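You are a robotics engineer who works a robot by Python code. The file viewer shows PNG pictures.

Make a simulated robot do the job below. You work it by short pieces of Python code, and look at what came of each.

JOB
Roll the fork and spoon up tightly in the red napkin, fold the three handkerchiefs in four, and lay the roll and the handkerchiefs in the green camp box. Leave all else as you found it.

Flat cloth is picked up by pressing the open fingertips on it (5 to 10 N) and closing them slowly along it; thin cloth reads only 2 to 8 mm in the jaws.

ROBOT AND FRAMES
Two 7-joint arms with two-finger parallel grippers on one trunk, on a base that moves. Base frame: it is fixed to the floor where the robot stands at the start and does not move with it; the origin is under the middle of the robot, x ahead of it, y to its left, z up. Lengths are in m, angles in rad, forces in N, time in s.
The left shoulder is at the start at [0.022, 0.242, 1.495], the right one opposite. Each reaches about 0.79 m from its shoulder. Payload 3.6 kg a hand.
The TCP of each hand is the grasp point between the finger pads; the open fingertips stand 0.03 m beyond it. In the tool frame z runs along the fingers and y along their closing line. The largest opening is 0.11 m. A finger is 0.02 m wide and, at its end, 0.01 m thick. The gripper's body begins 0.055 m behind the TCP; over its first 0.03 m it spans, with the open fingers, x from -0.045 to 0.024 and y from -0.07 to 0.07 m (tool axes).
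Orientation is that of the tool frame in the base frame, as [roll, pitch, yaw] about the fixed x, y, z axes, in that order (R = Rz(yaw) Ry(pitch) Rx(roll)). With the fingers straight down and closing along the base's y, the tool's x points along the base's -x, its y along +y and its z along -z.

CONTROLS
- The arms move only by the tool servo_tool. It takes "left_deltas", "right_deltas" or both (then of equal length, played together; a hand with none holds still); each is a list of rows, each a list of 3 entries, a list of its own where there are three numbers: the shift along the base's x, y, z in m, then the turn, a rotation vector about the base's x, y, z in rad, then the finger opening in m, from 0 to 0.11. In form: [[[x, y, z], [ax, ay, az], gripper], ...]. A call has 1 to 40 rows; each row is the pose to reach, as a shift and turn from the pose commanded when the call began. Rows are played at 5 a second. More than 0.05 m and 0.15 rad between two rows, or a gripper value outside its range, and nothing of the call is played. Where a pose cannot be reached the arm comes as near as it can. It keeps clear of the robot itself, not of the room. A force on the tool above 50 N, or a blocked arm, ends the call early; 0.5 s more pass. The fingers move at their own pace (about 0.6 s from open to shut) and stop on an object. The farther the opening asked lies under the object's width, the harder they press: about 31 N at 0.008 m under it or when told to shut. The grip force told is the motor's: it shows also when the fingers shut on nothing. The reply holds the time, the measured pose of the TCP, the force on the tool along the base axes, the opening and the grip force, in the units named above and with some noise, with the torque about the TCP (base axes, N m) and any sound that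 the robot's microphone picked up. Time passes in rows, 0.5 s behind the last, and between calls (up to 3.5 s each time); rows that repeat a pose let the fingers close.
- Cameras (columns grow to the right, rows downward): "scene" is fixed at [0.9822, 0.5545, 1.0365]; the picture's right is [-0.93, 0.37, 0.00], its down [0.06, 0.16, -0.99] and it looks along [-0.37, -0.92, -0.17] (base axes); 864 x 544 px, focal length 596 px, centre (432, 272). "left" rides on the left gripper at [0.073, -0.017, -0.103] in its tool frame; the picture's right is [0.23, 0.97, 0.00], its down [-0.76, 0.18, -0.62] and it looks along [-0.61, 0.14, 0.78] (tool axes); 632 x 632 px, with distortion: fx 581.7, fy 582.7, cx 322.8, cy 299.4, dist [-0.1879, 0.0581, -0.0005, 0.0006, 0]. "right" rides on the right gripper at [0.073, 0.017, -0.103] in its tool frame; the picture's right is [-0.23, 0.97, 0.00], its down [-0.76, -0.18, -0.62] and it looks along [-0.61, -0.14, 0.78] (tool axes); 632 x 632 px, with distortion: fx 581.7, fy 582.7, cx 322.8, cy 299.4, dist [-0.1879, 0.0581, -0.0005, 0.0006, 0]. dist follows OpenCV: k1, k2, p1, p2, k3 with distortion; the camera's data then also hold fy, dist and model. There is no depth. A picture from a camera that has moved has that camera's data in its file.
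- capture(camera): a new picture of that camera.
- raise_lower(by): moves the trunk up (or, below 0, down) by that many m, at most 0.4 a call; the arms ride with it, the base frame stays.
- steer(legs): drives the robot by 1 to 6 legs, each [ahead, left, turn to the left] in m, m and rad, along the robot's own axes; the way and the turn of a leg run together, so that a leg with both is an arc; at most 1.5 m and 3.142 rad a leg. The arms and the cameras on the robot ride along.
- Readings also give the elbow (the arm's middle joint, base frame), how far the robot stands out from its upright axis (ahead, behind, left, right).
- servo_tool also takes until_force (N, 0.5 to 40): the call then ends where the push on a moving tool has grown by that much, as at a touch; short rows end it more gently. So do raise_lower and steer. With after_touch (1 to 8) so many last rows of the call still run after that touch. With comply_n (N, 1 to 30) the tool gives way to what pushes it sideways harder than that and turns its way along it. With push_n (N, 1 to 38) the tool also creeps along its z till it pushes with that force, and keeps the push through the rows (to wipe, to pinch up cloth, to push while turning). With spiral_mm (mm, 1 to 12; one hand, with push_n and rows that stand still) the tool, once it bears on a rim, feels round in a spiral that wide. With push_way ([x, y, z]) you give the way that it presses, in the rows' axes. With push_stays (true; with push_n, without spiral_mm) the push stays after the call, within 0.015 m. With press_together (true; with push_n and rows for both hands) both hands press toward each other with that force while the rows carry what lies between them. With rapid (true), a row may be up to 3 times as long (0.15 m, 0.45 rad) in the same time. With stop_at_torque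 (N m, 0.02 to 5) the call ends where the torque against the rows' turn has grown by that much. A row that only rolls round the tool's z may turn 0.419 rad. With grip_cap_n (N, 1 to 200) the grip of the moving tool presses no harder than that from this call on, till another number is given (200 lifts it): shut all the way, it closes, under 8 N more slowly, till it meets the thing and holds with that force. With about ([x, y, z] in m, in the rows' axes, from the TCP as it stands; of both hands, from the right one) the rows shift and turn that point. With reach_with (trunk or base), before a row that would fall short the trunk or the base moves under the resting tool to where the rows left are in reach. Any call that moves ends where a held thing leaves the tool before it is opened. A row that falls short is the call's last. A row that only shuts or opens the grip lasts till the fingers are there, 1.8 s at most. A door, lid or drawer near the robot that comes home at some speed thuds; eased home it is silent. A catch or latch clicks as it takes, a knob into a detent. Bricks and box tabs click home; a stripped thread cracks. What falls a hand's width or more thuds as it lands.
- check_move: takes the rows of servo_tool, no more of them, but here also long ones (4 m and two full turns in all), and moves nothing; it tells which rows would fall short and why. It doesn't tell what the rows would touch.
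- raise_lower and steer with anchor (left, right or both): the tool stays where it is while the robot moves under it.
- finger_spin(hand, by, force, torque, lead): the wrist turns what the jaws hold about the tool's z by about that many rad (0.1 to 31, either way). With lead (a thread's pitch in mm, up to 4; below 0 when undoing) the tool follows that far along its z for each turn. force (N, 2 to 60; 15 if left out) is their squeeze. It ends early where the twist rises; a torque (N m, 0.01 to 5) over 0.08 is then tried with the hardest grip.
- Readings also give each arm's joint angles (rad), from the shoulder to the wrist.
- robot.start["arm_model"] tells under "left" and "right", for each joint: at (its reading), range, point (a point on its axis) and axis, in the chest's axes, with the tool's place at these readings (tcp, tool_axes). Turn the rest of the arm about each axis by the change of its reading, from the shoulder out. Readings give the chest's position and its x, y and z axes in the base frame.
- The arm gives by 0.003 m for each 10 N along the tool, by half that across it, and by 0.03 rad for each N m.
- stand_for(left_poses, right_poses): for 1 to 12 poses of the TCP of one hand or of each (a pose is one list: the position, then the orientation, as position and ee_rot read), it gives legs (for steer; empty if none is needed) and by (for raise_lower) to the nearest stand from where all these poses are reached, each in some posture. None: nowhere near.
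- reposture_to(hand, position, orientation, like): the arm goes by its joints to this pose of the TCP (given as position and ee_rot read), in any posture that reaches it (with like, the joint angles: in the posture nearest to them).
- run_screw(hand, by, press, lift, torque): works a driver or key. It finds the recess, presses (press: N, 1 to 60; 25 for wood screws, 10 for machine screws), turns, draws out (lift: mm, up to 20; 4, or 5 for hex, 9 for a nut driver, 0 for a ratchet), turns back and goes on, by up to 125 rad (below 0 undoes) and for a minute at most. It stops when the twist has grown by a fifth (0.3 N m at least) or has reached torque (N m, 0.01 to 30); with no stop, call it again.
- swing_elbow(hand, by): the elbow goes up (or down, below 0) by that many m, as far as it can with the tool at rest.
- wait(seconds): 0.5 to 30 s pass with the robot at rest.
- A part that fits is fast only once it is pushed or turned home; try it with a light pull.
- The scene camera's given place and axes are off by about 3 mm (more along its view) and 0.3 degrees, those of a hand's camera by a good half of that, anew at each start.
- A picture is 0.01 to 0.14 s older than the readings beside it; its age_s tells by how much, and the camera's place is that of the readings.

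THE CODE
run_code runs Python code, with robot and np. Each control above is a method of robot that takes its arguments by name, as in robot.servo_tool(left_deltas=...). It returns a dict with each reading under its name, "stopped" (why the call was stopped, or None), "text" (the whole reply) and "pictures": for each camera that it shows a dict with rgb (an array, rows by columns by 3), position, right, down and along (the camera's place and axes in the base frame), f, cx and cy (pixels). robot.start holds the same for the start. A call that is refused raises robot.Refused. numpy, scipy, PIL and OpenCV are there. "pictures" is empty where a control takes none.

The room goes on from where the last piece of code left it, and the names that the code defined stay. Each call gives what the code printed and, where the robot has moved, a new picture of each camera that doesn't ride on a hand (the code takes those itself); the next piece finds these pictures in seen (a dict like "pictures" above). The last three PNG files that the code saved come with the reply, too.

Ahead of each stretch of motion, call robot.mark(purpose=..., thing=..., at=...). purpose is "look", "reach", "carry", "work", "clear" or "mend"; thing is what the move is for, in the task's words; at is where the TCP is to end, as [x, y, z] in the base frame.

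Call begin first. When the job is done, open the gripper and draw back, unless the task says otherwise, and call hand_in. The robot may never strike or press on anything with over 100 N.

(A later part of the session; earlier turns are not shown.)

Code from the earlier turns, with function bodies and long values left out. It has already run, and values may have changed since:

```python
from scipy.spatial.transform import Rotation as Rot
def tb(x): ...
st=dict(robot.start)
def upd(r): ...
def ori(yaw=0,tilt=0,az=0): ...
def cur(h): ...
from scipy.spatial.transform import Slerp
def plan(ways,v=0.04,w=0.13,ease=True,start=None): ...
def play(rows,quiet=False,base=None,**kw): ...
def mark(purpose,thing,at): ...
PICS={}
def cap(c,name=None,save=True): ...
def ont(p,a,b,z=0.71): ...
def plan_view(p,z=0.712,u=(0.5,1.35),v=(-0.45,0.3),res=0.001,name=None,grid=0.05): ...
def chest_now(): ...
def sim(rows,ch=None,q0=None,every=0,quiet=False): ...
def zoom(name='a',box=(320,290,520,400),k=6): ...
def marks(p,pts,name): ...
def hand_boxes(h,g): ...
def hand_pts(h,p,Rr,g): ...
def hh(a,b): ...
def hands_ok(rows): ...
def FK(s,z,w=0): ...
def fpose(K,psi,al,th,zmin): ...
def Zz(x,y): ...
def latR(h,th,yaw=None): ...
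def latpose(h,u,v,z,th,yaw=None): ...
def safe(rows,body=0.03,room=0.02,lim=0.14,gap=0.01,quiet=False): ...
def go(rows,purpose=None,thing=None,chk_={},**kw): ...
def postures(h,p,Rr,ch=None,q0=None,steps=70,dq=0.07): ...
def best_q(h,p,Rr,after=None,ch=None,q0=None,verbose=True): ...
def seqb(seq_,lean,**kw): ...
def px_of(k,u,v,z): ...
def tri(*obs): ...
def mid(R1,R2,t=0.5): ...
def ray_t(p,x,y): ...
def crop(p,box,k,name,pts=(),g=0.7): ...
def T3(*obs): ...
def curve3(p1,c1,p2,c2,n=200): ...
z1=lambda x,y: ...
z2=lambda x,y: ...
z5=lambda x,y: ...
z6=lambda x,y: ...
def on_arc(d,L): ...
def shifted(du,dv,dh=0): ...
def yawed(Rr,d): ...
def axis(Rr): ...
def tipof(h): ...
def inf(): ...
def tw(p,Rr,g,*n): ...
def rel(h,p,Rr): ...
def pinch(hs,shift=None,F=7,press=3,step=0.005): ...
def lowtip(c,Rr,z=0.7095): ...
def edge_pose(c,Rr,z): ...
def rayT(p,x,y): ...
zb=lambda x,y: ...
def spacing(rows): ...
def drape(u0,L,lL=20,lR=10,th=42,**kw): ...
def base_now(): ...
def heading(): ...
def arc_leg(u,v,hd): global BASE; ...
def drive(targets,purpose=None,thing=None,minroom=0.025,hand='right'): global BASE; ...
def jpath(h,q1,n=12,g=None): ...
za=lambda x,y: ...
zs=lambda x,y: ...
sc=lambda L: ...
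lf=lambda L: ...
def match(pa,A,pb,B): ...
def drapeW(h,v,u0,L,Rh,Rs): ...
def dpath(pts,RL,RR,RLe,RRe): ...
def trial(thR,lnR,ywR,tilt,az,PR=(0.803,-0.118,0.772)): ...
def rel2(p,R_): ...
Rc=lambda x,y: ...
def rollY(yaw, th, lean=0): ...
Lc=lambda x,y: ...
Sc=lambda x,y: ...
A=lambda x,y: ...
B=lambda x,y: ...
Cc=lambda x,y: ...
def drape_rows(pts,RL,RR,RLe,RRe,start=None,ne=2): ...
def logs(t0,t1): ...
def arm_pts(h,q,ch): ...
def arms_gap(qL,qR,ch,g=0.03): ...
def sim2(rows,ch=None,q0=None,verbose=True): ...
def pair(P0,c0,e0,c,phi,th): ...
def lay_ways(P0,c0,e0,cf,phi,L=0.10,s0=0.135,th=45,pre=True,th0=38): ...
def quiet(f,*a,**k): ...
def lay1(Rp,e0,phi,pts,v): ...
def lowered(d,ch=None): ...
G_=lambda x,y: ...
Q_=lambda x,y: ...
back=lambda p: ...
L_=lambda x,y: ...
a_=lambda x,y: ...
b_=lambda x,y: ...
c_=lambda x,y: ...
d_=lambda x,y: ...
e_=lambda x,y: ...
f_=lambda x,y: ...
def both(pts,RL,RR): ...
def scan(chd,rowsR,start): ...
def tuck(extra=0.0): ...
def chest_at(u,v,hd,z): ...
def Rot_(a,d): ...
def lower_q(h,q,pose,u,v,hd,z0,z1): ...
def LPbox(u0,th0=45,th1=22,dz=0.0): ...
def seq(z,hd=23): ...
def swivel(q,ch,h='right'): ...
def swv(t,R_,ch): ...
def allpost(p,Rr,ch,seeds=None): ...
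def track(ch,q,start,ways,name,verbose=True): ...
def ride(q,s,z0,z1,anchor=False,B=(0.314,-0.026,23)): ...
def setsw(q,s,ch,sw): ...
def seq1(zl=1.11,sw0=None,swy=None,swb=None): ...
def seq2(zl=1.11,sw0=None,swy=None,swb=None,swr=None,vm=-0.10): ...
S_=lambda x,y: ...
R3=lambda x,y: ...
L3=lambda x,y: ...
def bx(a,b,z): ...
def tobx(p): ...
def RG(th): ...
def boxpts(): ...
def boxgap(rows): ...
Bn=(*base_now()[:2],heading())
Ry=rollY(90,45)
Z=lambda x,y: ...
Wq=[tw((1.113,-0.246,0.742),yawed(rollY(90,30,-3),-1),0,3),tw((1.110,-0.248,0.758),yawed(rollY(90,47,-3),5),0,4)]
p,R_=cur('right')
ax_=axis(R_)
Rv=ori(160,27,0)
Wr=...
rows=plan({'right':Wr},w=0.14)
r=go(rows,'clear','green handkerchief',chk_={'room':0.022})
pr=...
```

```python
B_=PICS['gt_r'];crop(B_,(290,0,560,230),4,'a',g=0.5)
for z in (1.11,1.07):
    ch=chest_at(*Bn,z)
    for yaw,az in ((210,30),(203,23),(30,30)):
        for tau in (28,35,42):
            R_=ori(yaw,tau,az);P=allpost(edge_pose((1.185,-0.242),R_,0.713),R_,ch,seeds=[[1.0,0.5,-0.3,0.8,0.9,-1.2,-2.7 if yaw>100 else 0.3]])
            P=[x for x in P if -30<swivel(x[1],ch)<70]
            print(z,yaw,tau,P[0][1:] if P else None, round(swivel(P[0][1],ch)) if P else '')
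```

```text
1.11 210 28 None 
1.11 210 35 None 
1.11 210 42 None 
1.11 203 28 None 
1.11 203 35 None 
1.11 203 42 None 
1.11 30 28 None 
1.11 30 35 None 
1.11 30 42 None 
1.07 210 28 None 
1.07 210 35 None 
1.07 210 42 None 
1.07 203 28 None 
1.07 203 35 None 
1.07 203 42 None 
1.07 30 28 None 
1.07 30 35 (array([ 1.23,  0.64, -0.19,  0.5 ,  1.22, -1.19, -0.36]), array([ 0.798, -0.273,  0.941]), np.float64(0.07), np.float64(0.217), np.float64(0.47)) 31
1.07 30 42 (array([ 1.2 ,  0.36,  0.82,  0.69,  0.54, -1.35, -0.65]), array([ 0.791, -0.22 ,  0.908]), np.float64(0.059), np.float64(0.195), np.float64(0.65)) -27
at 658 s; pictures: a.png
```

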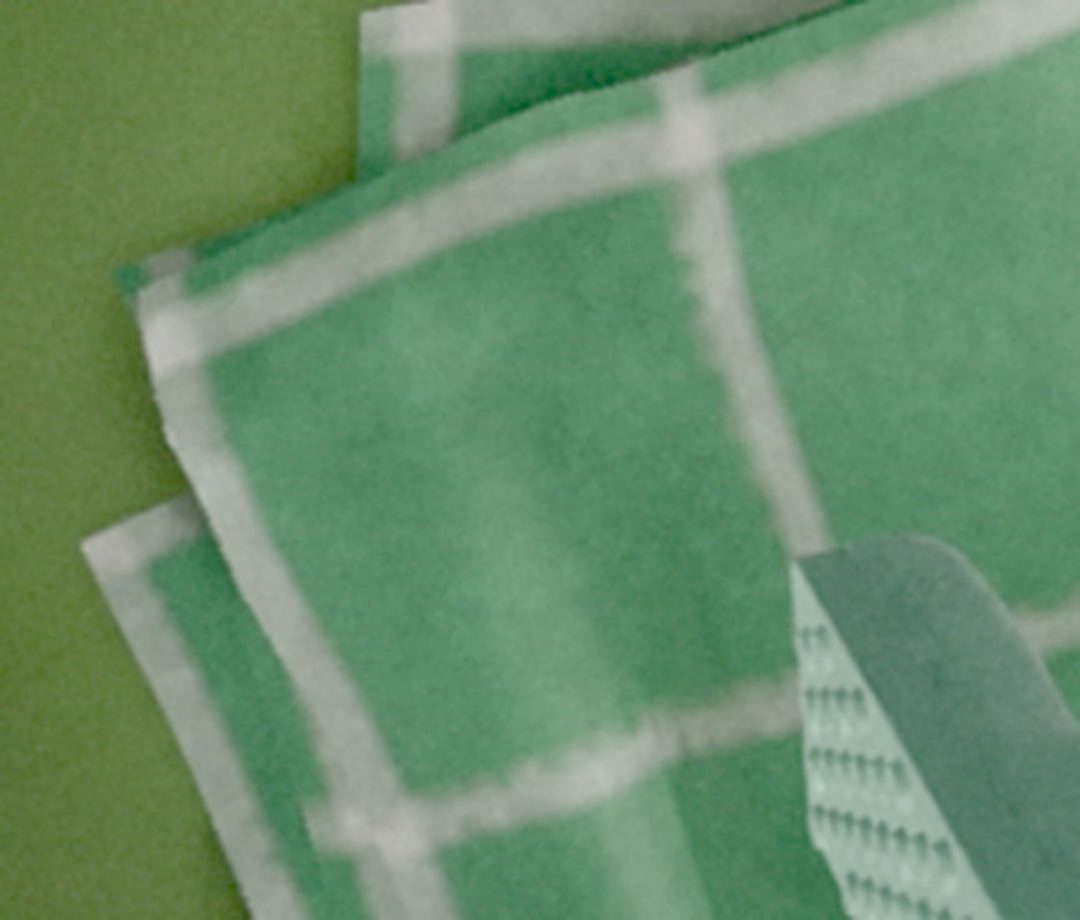

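```python
Ra=ori(166,30,-14);Rb_=ori(180,33,0)
Pa=edge_pose((1.112,-0.272),Ra,0.7175);Pb=edge_pose((1.112+0.036,-0.272-0.019),Rb_,0.7175)
rowsA=plan({'right':[(Pa+[0,0.005,0.04],Ra,0.06,3),(Pa,Ra,0.06,3)]})
rowsB=plan({'right':[(Pb,Rb_,0.06,8)]},start={'right':(Pa,Ra)})
boxgap({'right':rowsA['right']+rowsB['right']})
sim({'right':rowsA['right']+rowsB['right']},every=2);hands_ok({'right':rowsA['right']+rowsB['right']})
```

```text
box gap 0.022 row 5 of 14
    0 [ 0.97  0.7  -0.23  1.16  1.02 -1.68 -2.01] 0.0 [ 0.754 -0.309  0.946] 0.039 0.217
    2 [ 0.85  0.73 -0.27  1.18  0.91 -1.54 -2.08] 0.0 [ 0.736 -0.322  0.929] 0.026 0.215
    4 [ 0.84  0.71 -0.29  1.1   0.86 -1.42 -2.13] 0.0 [ 0.733 -0.319  0.923] 0.029 0.213
    6 [ 0.84  0.71 -0.3   1.05  0.86 -1.35 -2.2 ] 0.0 [ 0.734 -0.318  0.924] 0.03 0.212
    8 [ 0.86  0.72 -0.31  1.    0.88 -1.28 -2.32] 0.0 [ 0.738 -0.318  0.929] 0.03 0.214
    10 [ 0.89  0.72 -0.32  0.94  0.9  -1.21 -2.45] 0.0 [ 0.742 -0.317  0.934] 0.031 0.215
    12 [ 0.92  0.72 -0.32  0.87  0.94 -1.15 -2.59] 0.0 [ 0.747 -0.314  0.939] 0.034 0.216
right q [ 0.94  0.72 -0.32  0.82  0.96 -1.12 -2.66] err 0.0002 elbow [ 0.75  -0.313  0.942] room 0.026 body 0.212 limit 0.34
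hands gap 0.470 (row 2), lowest body z 0.771, room 0.052
at 658 s; pictures: none, as the robot has not moved
```

```python
r=go(rowsA,'mend','green handkerchief')
if r and not r['stopped']:
    p,R_=cur('right')
    rows={'right':[(p,R_,0.06)]*4+plan({'right':[(Pb,Rb_,0.06,8)]})['right']}
    mark('mend','green handkerchief',Pb)
    r=play(rows,push_n=4,push_way=[0,0,-1]);print(r['stopped'],r['right_torque'])
    pr=cap('right');PICS['r']=pr
    plan_view(pr,0.716,(1.05,1.3),(-0.42,-0.15),0.0003,'b')
    zoom('a',(140,285,290,355),7)
```

```text
right q [ 0.83  0.7  -0.3   1.08  0.85 -1.39 -2.14] err 0.0002 elbow [ 0.733 -0.317  0.922] room 0.026 body 0.212 limit 0.86
hands gap 0.470 (row 2), lowest body z 0.775, room 0.076
  >> right joints allow a turn about the tool's z of: [6.283, -1.047]
l [0.7531 0.2664 0.8624] z [ 0.63  0.21 -0.74] x [-0.35  0.94 -0.03] w 0.0185 g 0.1 F [0.3 0.1 0.4] elb [0.464 0.451 0.936] q [ 1.12  0.52 -1.2   2.14  1.02 -2.    0.35]
r [ 1.1052 -0.2702  0.7479] z [ 0.48 -0.12 -0.87] x [ 0.84 -0.21  0.5 ] w 0.0604 g 0.1 F [0.1 0.5 0.3] elb [ 0.732 -0.319  0.923] q [ 0.83  0.71 -0.31  1.08  0.86 -1.39 -2.13]
t 659.7 base [ 0.318 -0.023] 23.8 chest [0.39  0.009 1.11 ] cx [ 0.89   0.396 -0.225]
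  >> right joints allow a turn about the tool's z of: [6.283, -0.349]
l [0.7528 0.2664 0.8626] z [ 0.64  0.21 -0.74] x [-0.35  0.94 -0.03] w 0.0185 g 0.1 F [0.3 0.  0.2] elb [0.463 0.452 0.936] q [ 1.12  0.52 -1.2   2.14  1.02 -2.    0.35]
r [ 1.1401 -0.2909  0.7449] z [ 0.55  0.   -0.84] x [0.84 0.   0.55] w 0.0604 g 0.5 F [-0.7  1.   3.1] elb [ 0.75  -0.313  0.943] q [ 0.94  0.72 -0.34  0.81  0.96 -1.1  -2.67]
t 662.6 base [ 0.318 -0.023] 23.8 chest [0.39  0.009 1.11 ] cx [ 0.89   0.396 -0.225]
None [-0.01, 0.03, -0.04]
at 663 s; pictures: scene, right.png, b.png, a.png
```

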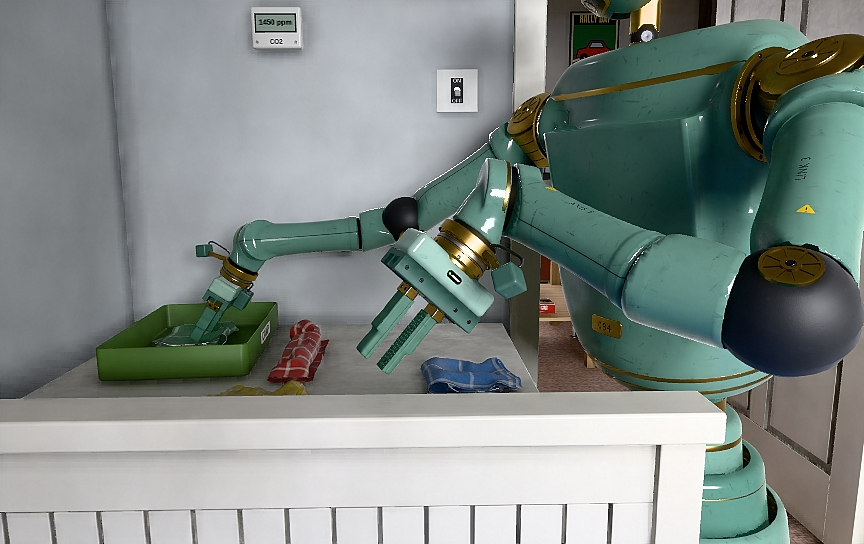

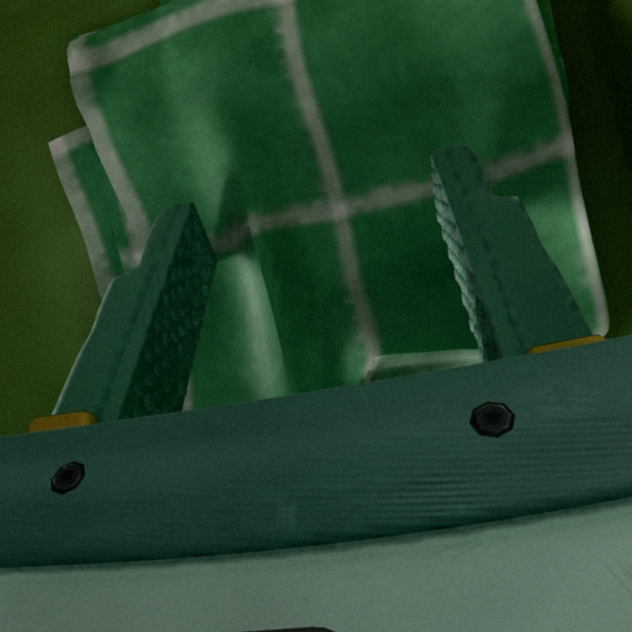

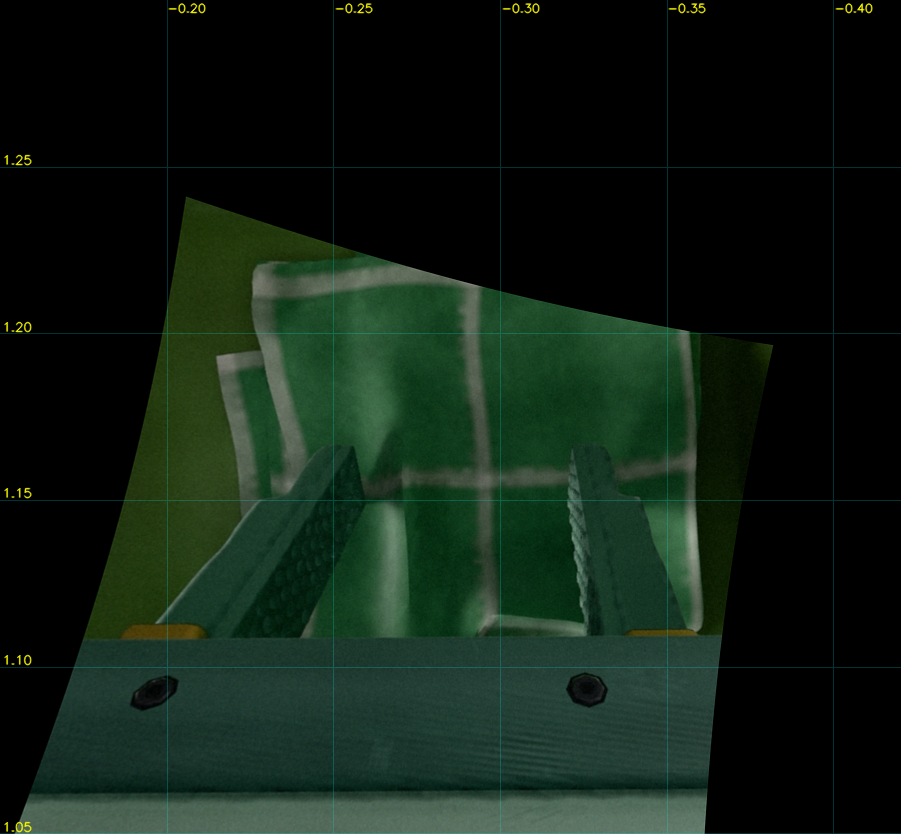

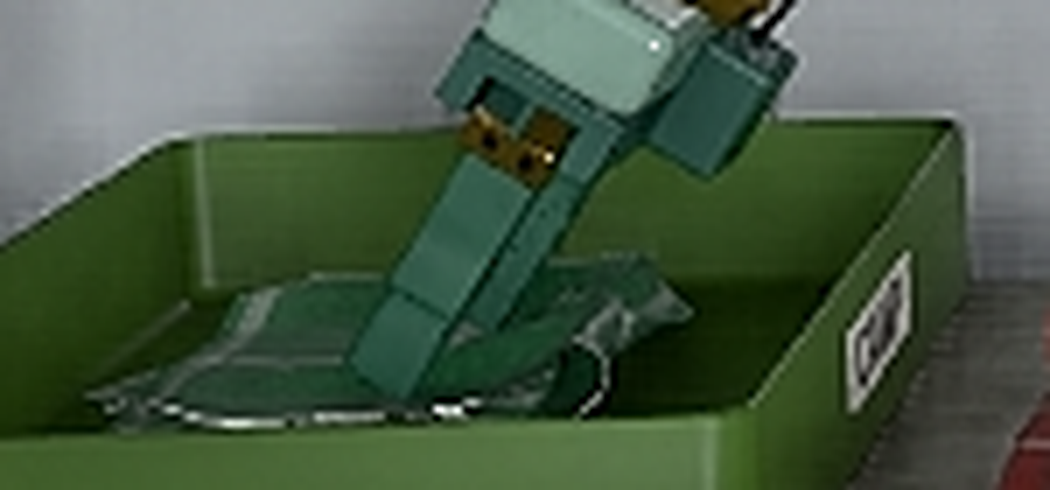

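```python
pr=PICS['r'];print(ont(pr,49,143,0.713),ont(pr,62,180,0.713),ont(pr,92,145,0.718),ont(pr,68,45,0.722))
p,R_=cur('right')
Rs=Rot_((1,0,0),3)*ori(176,45,-4)
P0=edge_pose((1.184,-0.2135),Rs,0.7152);P1=P0+[0.027,-0.009,0]
rowsA=plan({'right':[(p+[0,0.004,0.028],R_,0.045,2),(P0+[0,0.002,0.025],Rs,0.0,4),(P0,Rs,0.0,2)]})
rowsB=plan({'right':[(P1,Rs,0.0,8)]},start={'right':(P0,Rs)})
allr={'right':rowsA['right']+rowsB['right']}
boxgap(allr);sim(allr,every=2);hands_ok(allr)
```

```text
[ 1.1939 -0.2133  0.713 ] [ 1.1819 -0.2156  0.713 ] [ 1.1883 -0.2301  0.718 ] [ 1.217  -0.2298  0.722 ]
box gap 0.019 row 15 of 16
    0 [ 0.94  0.74 -0.33  0.88  0.98 -1.16 -2.62] 0.0 [ 0.749 -0.319  0.946] 0.029 0.219
    2 [ 0.93  0.73 -0.34  0.94  0.92 -1.14 -2.54] 0.0 [ 0.747 -0.317  0.942] 0.031 0.217
    4 [ 0.98  0.63 -0.38  0.88  0.73 -1.01 -2.43] 0.0 [ 0.756 -0.283  0.936] 0.065 0.207
    6 [ 0.98  0.59 -0.4   0.84  0.64 -0.91 -2.39] 0.0 [ 0.756 -0.273  0.931] 0.075 0.203
    8 [ 1.01  0.57 -0.42  0.74  0.62 -0.83 -2.44] 0.0002 [ 0.76  -0.265  0.933] 0.083 0.201
    10 [ 1.05  0.55 -0.43  0.66  0.63 -0.79 -2.49] 0.0 [ 0.766 -0.257  0.941] 0.091 0.201
    12 [ 1.1   0.53 -0.44  0.55  0.65 -0.74 -2.56] 0.0 [ 0.774 -0.247  0.951] 0.101 0.2
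    14 [ 1.18  0.5  -0.45  0.41  0.67 -0.67 -2.66] 0.0001 [ 0.783 -0.233  0.965] 0.115 0.199
right q [ 1.24  0.47 -0.45  0.27  0.69 -0.6  -2.76] err 0.0002 elbow [ 0.792 -0.22   0.98 ] room 0.027 body 0.197 limit 0.23
hands gap 0.453 (row 5), lowest body z 0.750, room 0.053
at 663 s; pictures: none, as the robot has not moved
```

```python
Rs=Rot_((1,0,0),3)*ori(176,49,-4)
P0=edge_pose((1.184,-0.2135),Rs,0.7152);P1=P0+[0.026,-0.009,0]
rowsA=plan({'right':[(p+[0,0.004,0.028],R_,0.045,2),(P0+[0,0.002,0.025],Rs,0.0,4),(P0,Rs,0.0,2)]})
rowsB=plan({'right':[(P1,Rs,0.0,8)]},start={'right':(P0,Rs)})
allr={'right':rowsA['right']+rowsB['right']}
boxgap(allr);ok=safe(allr)
if ok:
    r=go(rowsA,'mend','green handkerchief');PICS['gu_r']=cap('right')
    if r and not r['stopped']:
        p,R_=cur('right')
        rows={'right':[(p,R_,0.0)]*4+[(p+(P1-P0)*k/8,R_,0.0) for k in range(1,9)]}
        r=play(rows,push_n=2.5,push_way=[0,0,-1]);print(r['stopped'],r['right_torque'])
        pr=cap('right');PICS['r']=pr
        crop(PICS['gu_r'],(150,0,632,380),2,'b',g=0.5);crop(pr,(150,0,632,380),2,'c',g=0.5)
        zoom('a',(130,285,280,355),7)
```

```text
box gap 0.021 row 15 of 16
right q [ 1.11  0.52 -0.46  0.5   0.58 -0.61 -2.56] err 0.0002 elbow [ 0.775 -0.243  0.951] room 0.027 body 0.199 limit 0.38
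hands gap 0.446 (row 5), lowest body z 0.744, room 0.053
right q [ 0.93  0.58 -0.41  0.84  0.52 -0.78 -2.35] err 0.0002 elbow [ 0.748 -0.275  0.92 ] room 0.027 body 0.200 limit 0.38
hands gap 0.446 (row 5), lowest body z 0.744, room 0.053
  >> right joints allow a turn about the tool's z of: [6.283, -1.92]
l [0.7532 0.2664 0.8624] z [ 0.63  0.21 -0.74] x [-0.35  0.94 -0.03] w 0.0185 g 0.1 F [-0.2 -0.1  0.2] elb [0.463 0.451 0.936] q [ 1.12  0.52 -1.2   2.14  1.02 -2.    0.35]
r [ 1.1682 -0.2138  0.7409] z [ 0.75 -0.02 -0.66] x [ 0.66 -0.09  0.75] w 0.0 g 22.1 F [0.6 1.2 0. ] elb [ 0.748 -0.275  0.921] q [ 0.93  0.59 -0.42  0.84  0.52 -0.78 -2.34]
t 664.5 base [ 0.318 -0.023] 23.8 chest [0.39  0.009 1.11 ] cx [ 0.89   0.396 -0.225]
  >> right joints allow a turn about the tool's z of: [6.283, -0.524]
l [0.7528 0.2665 0.8625] z [ 0.64  0.21 -0.74] x [-0.35  0.94 -0.03] w 0.0185 g 0.1 F [-0.  -0.2  0.2] elb [0.463 0.451 0.936] q [ 1.12  0.52 -1.2   2.14  1.02 -2.    0.35]
r [ 1.1936 -0.2228  0.7401] z [ 0.75 -0.02 -0.66] x [ 0.66 -0.08  0.75] w 0.0 g 21.8 F [-0.2  0.8  2.3] elb [ 0.775 -0.243  0.951] q [ 1.11  0.52 -0.47  0.5   0.59 -0.6  -2.56]
t 667.2 base [ 0.318 -0.023] 23.8 chest [0.39  0.009 1.11 ] cx [ 0.89   0.396 -0.225]
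None [-0.07, 0.03, -0.08]
at 667 s; pictures: scene, b.png, c.png, a.png
```

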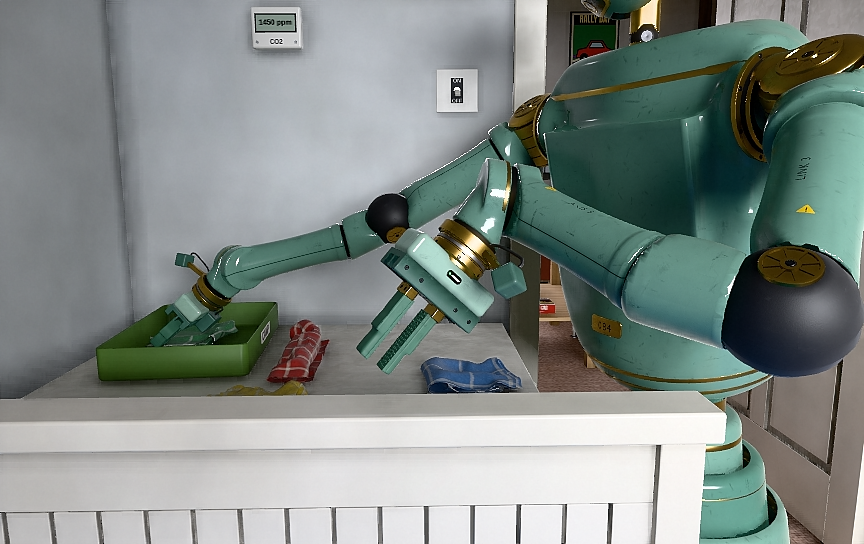

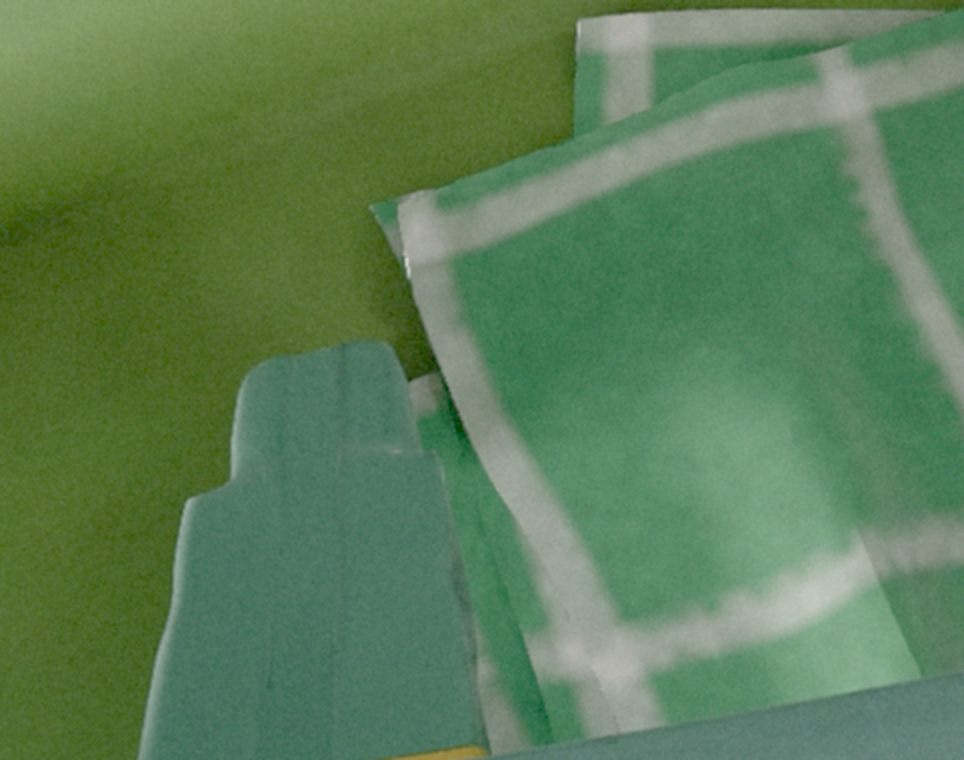

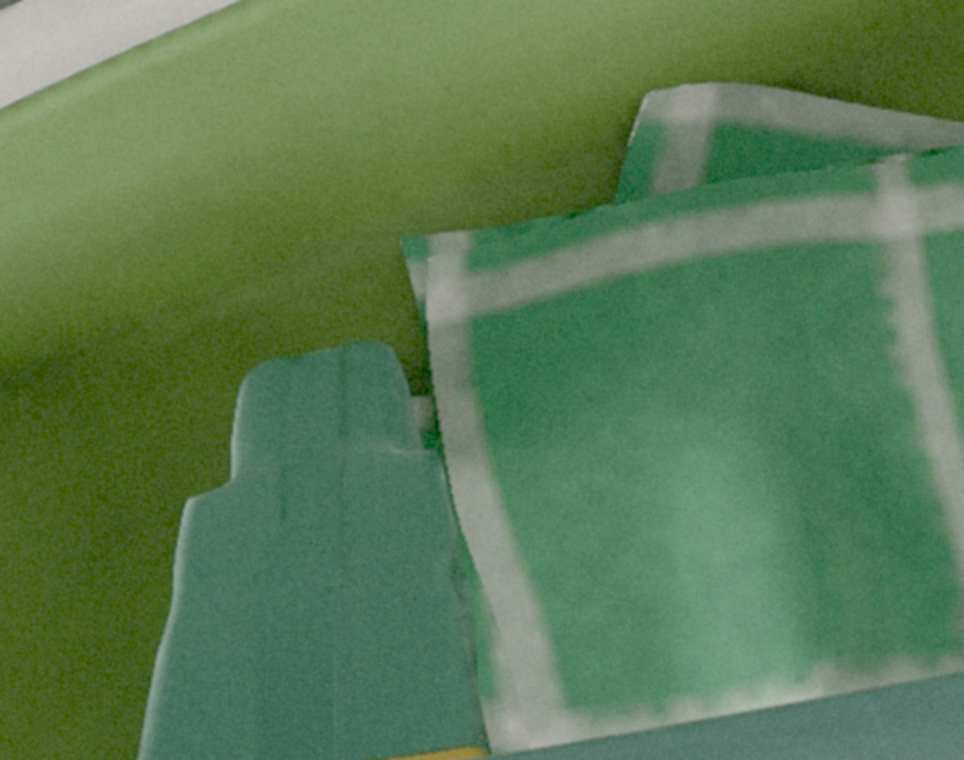

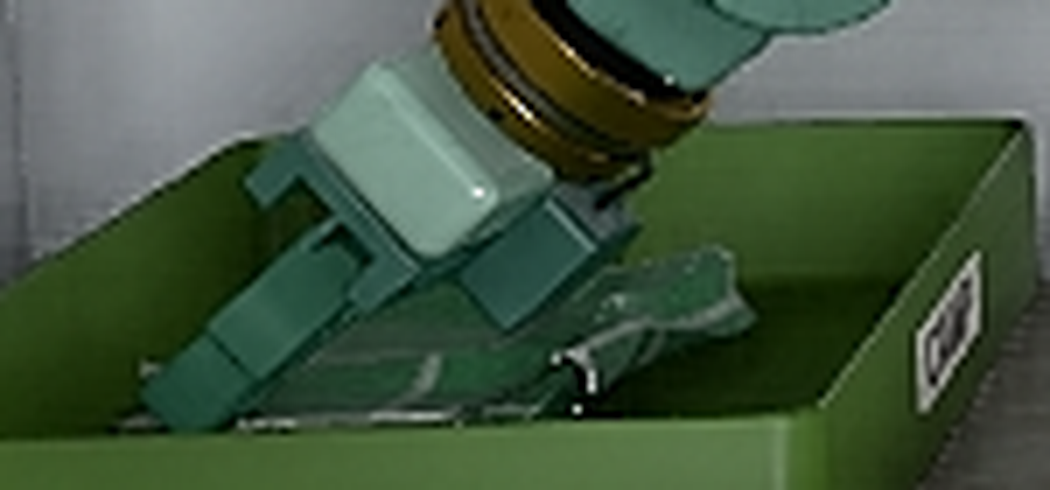

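```python
p,R_=cur('right')
rows={'right':[(p+np.array([-0.021,0.005,0])*k/5,R_,0.0) for k in range(1,6)]}
r=play(rows,push_n=2.5,push_way=[0,0,-1]);print(r['stopped'])
p,R_=cur('right')
Rv=ori(165,38,0)
rows=plan({'right':[(p+[-0.004,0.003,0.03],R_,0.0,2),tw((1.15,-0.215,0.83),Rv,0.08,4)]})
boxgap(rows)
r=go(rows,'clear','green handkerchief')
pr=cap('right');PICS['r']=pr;PICS['gv_r']=pr
plan_view(pr,0.716,(1.0,1.28),(-0.39,-0.1),0.0003,'b')
zoom('a',(130,295,280,355),7)
```

```text
>> right joints allow a turn about the tool's z of: [6.283, -1.745]
l [0.7528 0.2665 0.8625] z [ 0.63  0.21 -0.74] x [-0.35  0.94 -0.03] w 0.0185 g 0.1 F [-0.1 -0.1  0.1] elb [0.463 0.452 0.936] q [ 1.12  0.52 -1.2   2.14  1.02 -2.    0.35]
r [ 1.1728 -0.2179  0.7401] z [ 0.75 -0.02 -0.66] x [ 0.66 -0.08  0.75] w 0.0 g 21.4 F [1.1 1.  1.9] elb [ 0.752 -0.272  0.925] q [ 0.96  0.58 -0.43  0.79  0.53 -0.75 -2.37]
t 668.7 base [ 0.318 -0.023] 23.8 chest [0.39  0.009 1.11 ] cx [ 0.89   0.396 -0.225]
None
box gap 0.043 row 0 of 6
right q [ 0.93  0.69 -0.24  1.26  0.9  -1.5  -2.04] err 0.0000 elbow [ 0.748 -0.307  0.937] room 0.041 body 0.203 limit 0.66
hands gap 0.449 (row 2), lowest body z 0.756, room 0.124
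  >> right joints allow a turn about the tool's z of: [6.283, -1.047]
l [0.7532 0.2664 0.8623] z [ 0.63  0.21 -0.74] x [-0.35  0.94 -0.03] w 0.0185 g 0.2 F [0.3 0.  0.4] elb [0.463 0.452 0.936] q [ 1.12  0.52 -1.2   2.14  1.02 -2.    0.35]
r [ 1.1321 -0.2159  0.8522] z [ 0.62 -0.01 -0.79] x [ 0.76 -0.26  0.6 ] w 0.0802 g 0.1 F [0.5 0.5 0. ] elb [ 0.749 -0.309  0.938] q [ 0.93  0.7  -0.26  1.26  0.9  -1.5  -2.03]
t 670.4 base [ 0.318 -0.023] 23.8 chest [0.39  0.009 1.11 ] cx [ 0.89   0.396 -0.225]
at 670 s; pictures: scene, right.png, b.png, a.png
```

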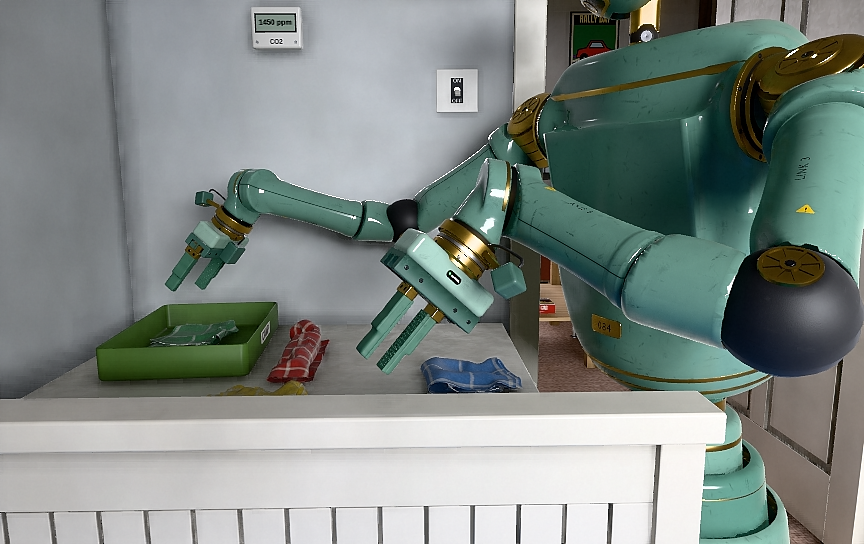

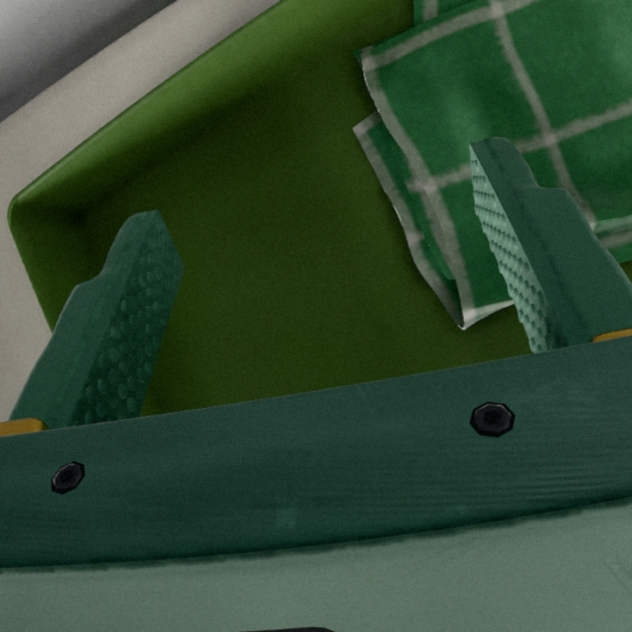

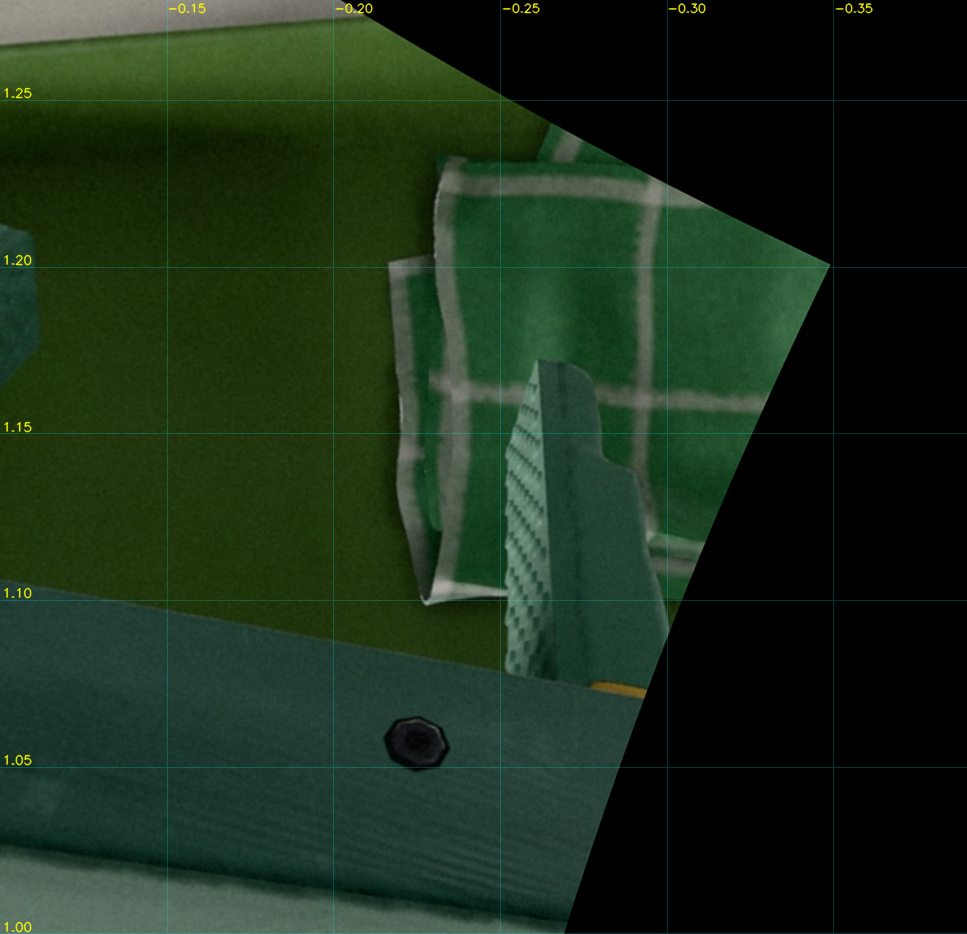

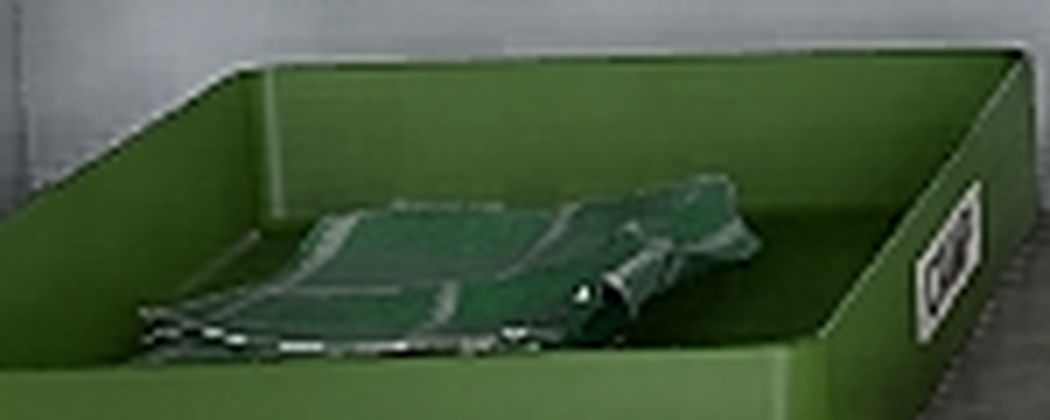

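```python
Rv=ori(150,36,0)
rows=plan({'right':[tw((1.04,-0.07,0.865),ori(158,37,0),0.09),tw((0.915,0.055,0.86),Rv,0.09)]})
boxgap(rows);sim2(rows)
ch=chest_now();q=sim(rows,quiet=True)['right'];s=rows['right'][-1][:2]
q,s=track(ch,q,s,[tw((0.885,0.06,0.77),Ry,0.04),tw((0.915,0.06,0.725),Ry,0.04)],'ypick')
r=go(rows,'reach','yellow handkerchief')
if r:
    pr=cap('right');PICS['r']=pr;PICS['yv_r']=pr
    plan_view(pr,0.716,(0.83,1.09),(-0.08,0.2),0.0003,'b')
```

```text
box gap 0.086 row 5 of 10
arms gap 0.129 (row 9)
  ypick    11 [ 0.51  0.14 -0.6   1.75  0.17 -1.78 -0.03] [ 0.617 -0.183  0.814] sw 18 [0.0, 0.031, 0.085, 0.31] hand 0.121
right q [ 0.75  0.03 -0.43  1.94  0.8  -2.57 -0.88] err 0.0000 elbow [ 0.667 -0.129  0.848] room 0.045 body 0.106 limit 0.29
hands gap 0.130 (row 9), lowest body z 0.878, room 0.143
  >> right joints allow a turn about the tool's z of: [1.222, -2.793]
l [0.7532 0.2662 0.8624] z [ 0.63  0.21 -0.74] x [-0.35  0.94 -0.03] w 0.0185 g 0.1 F [ 0.   0.  -0.1] elb [0.463 0.451 0.936] q [ 1.12  0.52 -1.2   2.14  1.02 -2.    0.35]
r [0.8972 0.0552 0.8847] z [ 0.59 -0.   -0.81] x [ 0.7  -0.5   0.51] w 0.0882 g 0.0 F [ 0.3  0.6 -0.1] elb [ 0.661 -0.123  0.847] q [ 0.74  0.   -0.42  1.94  0.76 -2.56 -0.92]
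t 672.8 base [ 0.318 -0.023] 23.8 chest [0.39  0.009 1.11 ] cx [ 0.89   0.396 -0.225]
at 673 s; pictures: scene, right.png, b.png
```

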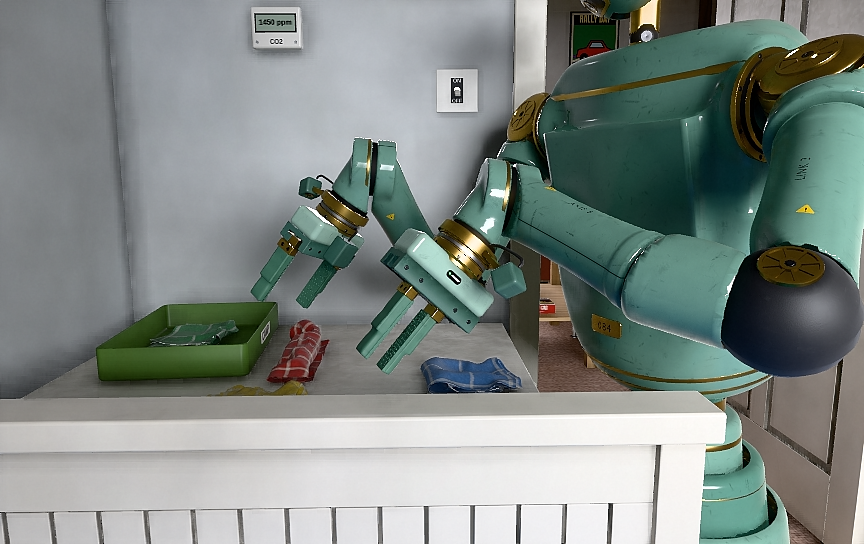

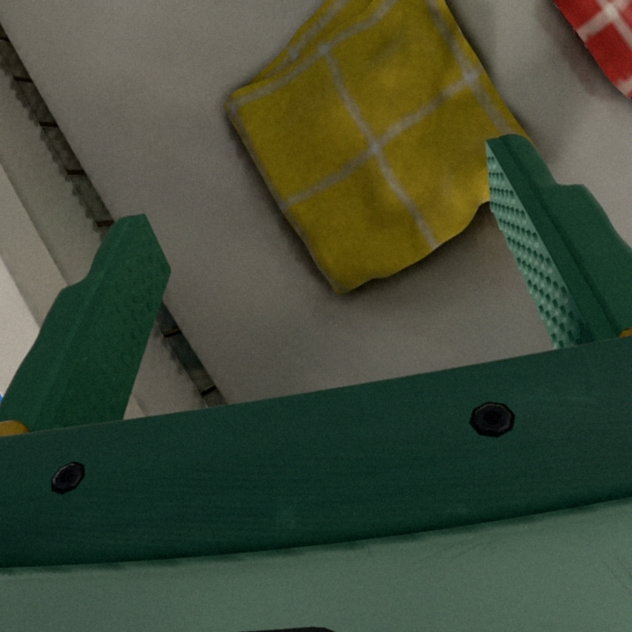

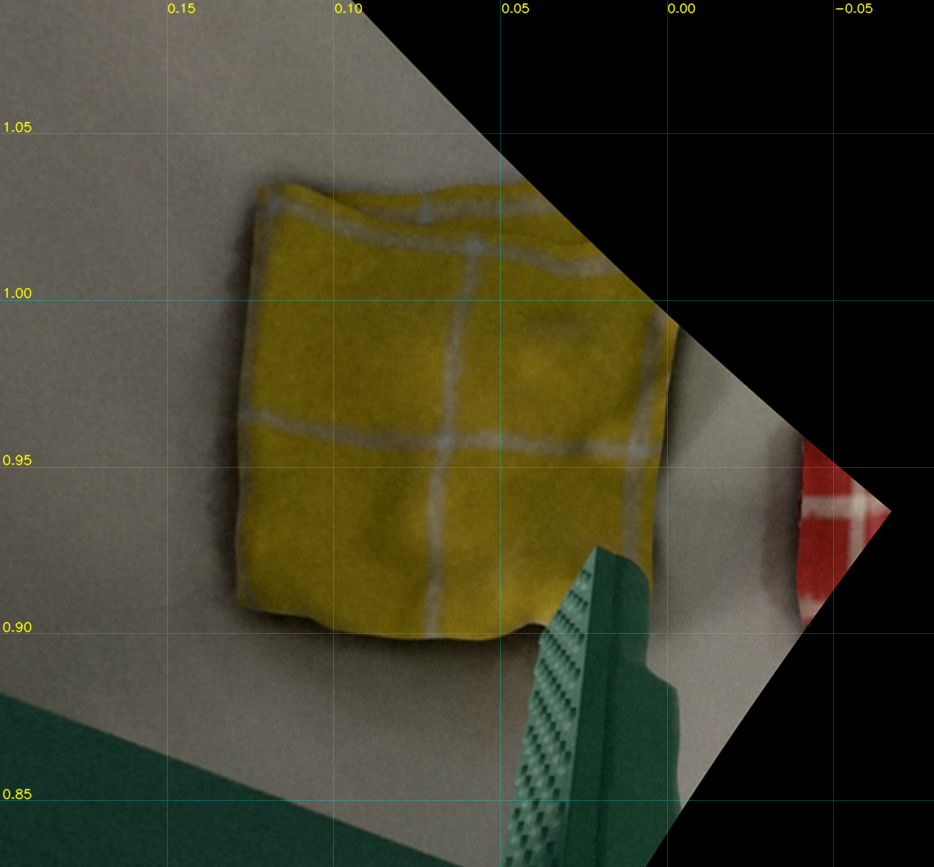

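```python
crop(PICS['yy_r'],(230,0,500,200),4,'a',g=0.5)
crop(PICS['yv_r'],(210,0,540,310),3,'b',g=0.5)
crop(PICS['gf_l'],(320,0,540,180),4.5,'c')
```

```text
at 673 s; pictures: a.png, b.png, c.png
```

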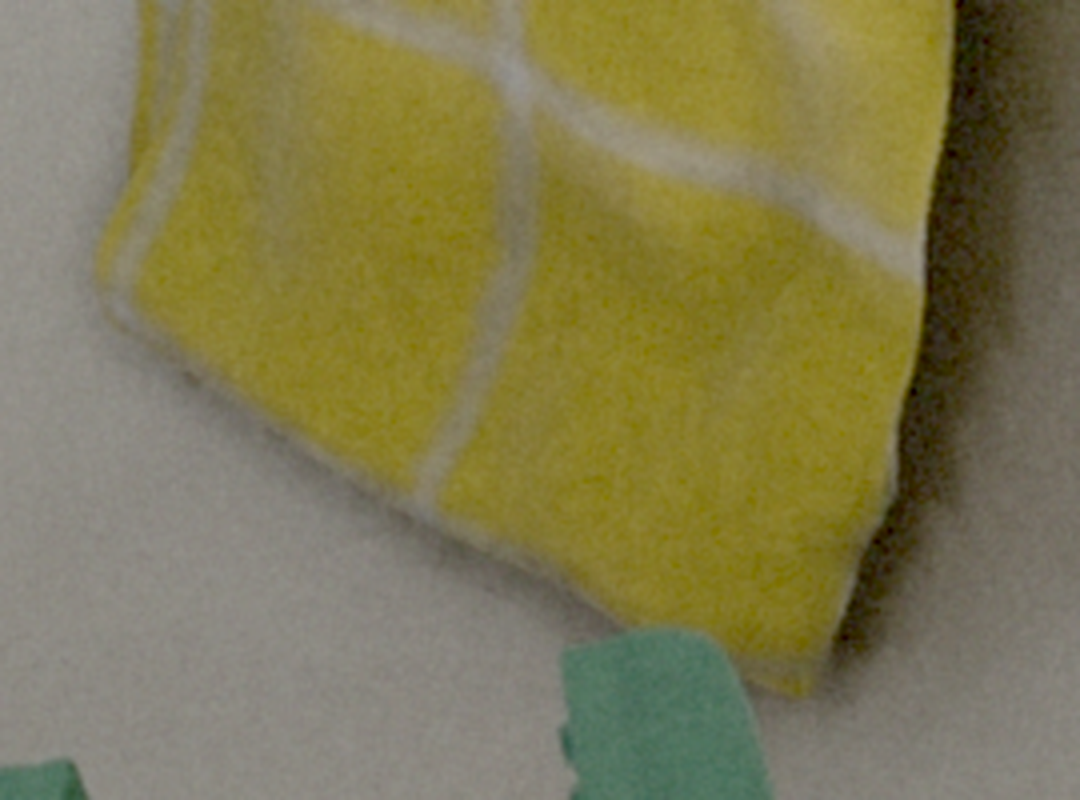

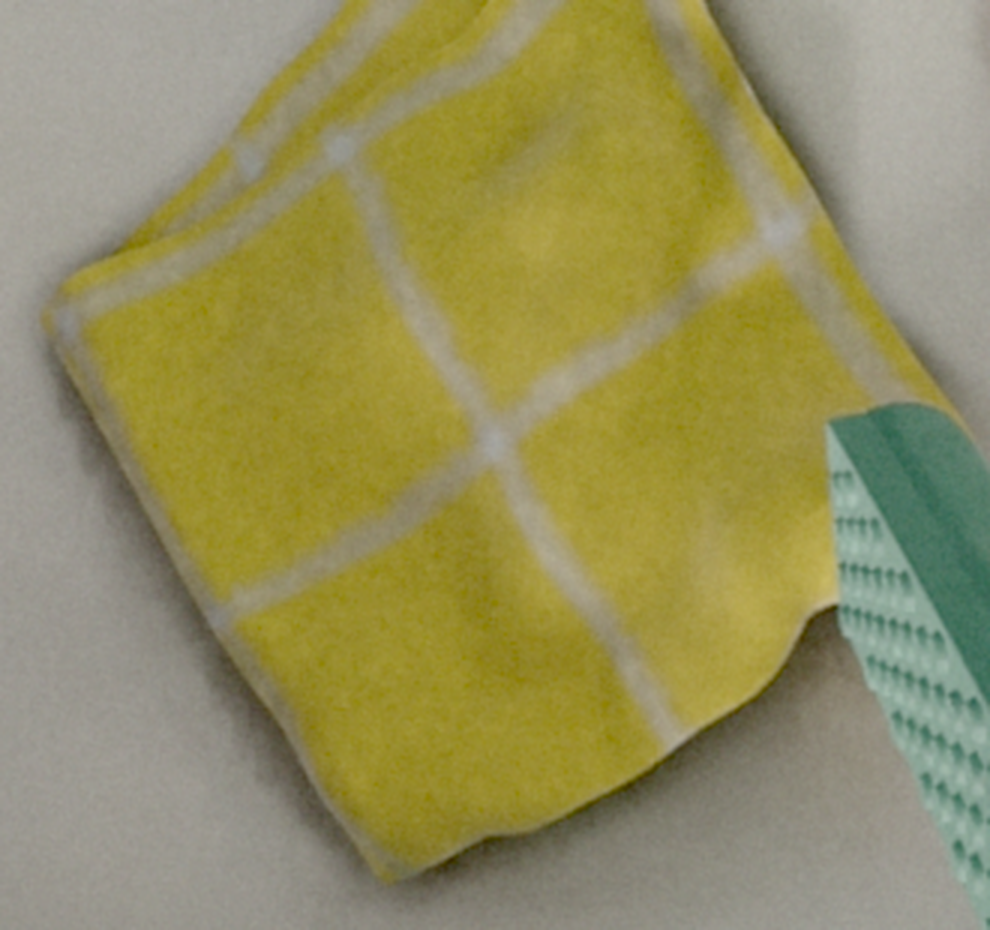

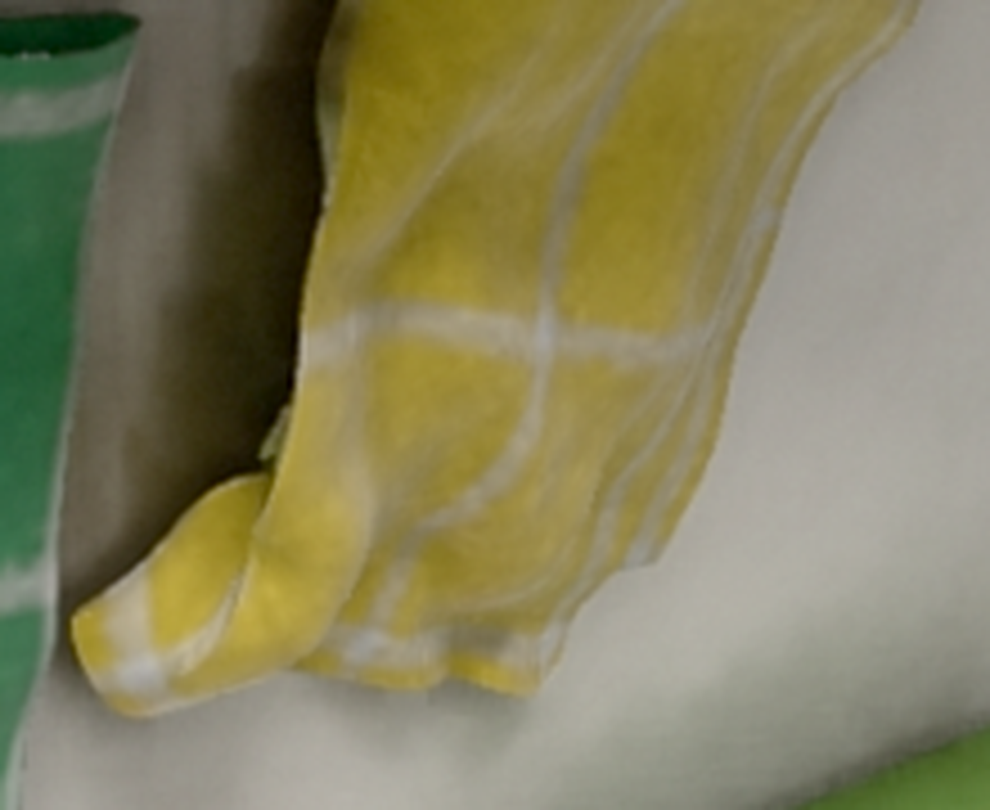

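```python
A1=lambda x,y:(PICS['yy_r'],230+x/4,y/4);B1=lambda x,y:(PICS['yv_r'],210+x/3,y/3);C1=lambda x,y:(PICS['gf_l'],320+x/4.5,y/4.5)
print('lip',T3(A1(922,262),B1(676,746),C1(303,347)))
print('cross',T3(A1(515,78),B1(495,441),C1(545,337)))
print('nearleft',T3(A1(808,694),B1(388,880)))
print('farleft',T3(A1(112,300),B1(58,322)))
print('right cross',T3(B1(783,232),C1(365,645)))
print('hem cross',T3(B1(340,150),C1(700,350)))
print('nearright',T3(C1(75,620),(PICS['gf_r'],361,331)))
```

```text
lip (array([0.8986, 0.0683, 0.7257]), [0.0011, 0.0003, 0.0009])
cross (array([0.956 , 0.0647, 0.7226]), [0.0013, 0.0004, 0.0014])
nearleft (array([0.9083, 0.1269, 0.7172]), [0.0007, 0.0007])
farleft (array([1.0316, 0.1185, 0.7158]), [0.0016, 0.0016])
right cross (array([0.9562, 0.0082, 0.7093]), [0.0006, 0.0006])
hem cross (array([1.0173, 0.0562, 0.711 ]), [0.0024, 0.0024])
nearright (array([0.8916, 0.0215, 0.7088]), [0.002, 0.002])
at 673 s; pictures: none, as the robot has not moved
```

```python
Ry=yawed(rollY(90,45),-6)
fw=np.array([np.cos(np.radians(-6)),np.sin(np.radians(-6)),0]);Y0=np.array([0.8986,0.067,0])
Wy=[tw(Y0-0.02*fw+[0,0,0.765],Ry,0.034),tw(Y0-0.008*fw+[0,0,0.7305],Ry,0.034,3),tw(Y0+0.026*fw+[0,0,0.7297],Ry,0.034,3)]
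rows=plan({'right':Wy});sim2(rows)
r=go(rows,'reach','yellow handkerchief',until_force=6) if False else go(rows,'reach','yellow handkerchief')
if r:
    pr=cap('right');PICS['r']=pr;crop(pr,(0,0,632,420),1.6,'a',g=0.5)
```

```text
arms gap 0.065 (row 8)
right q [ 0.54  0.05 -0.56  1.67  0.1  -1.83  0.02] err 0.0001 elbow [ 0.616 -0.155  0.817] room 0.031 body 0.067 limit 0.37
hands gap 0.067 (row 8), lowest body z 0.738, room 0.103
  >> right joints allow a turn about the tool's z of: [1.047, -4.189]
l [0.753  0.2665 0.8624] z [ 0.63  0.21 -0.74] x [-0.35  0.94 -0.03] w 0.0185 g 0.1 F [0.1 0.1 0. ] elb [0.462 0.452 0.936] q [ 1.12  0.52 -1.2   2.14  1.02 -2.    0.35]
r [0.9028 0.0663 0.7505] z [ 0.71 -0.07 -0.71] x [-0.1 -1.  -0. ] w 0.0343 g 0.1 F [ 0.4  1.1 -0.1] elb [ 0.614 -0.156  0.816] q [ 0.54  0.05 -0.55  1.67  0.09 -1.82  0.01]
t 676.6 base [ 0.318 -0.023] 23.8 chest [0.39  0.009 1.11 ] cx [ 0.89   0.396 -0.225]
at 677 s; pictures: scene, right.png, a.png
```

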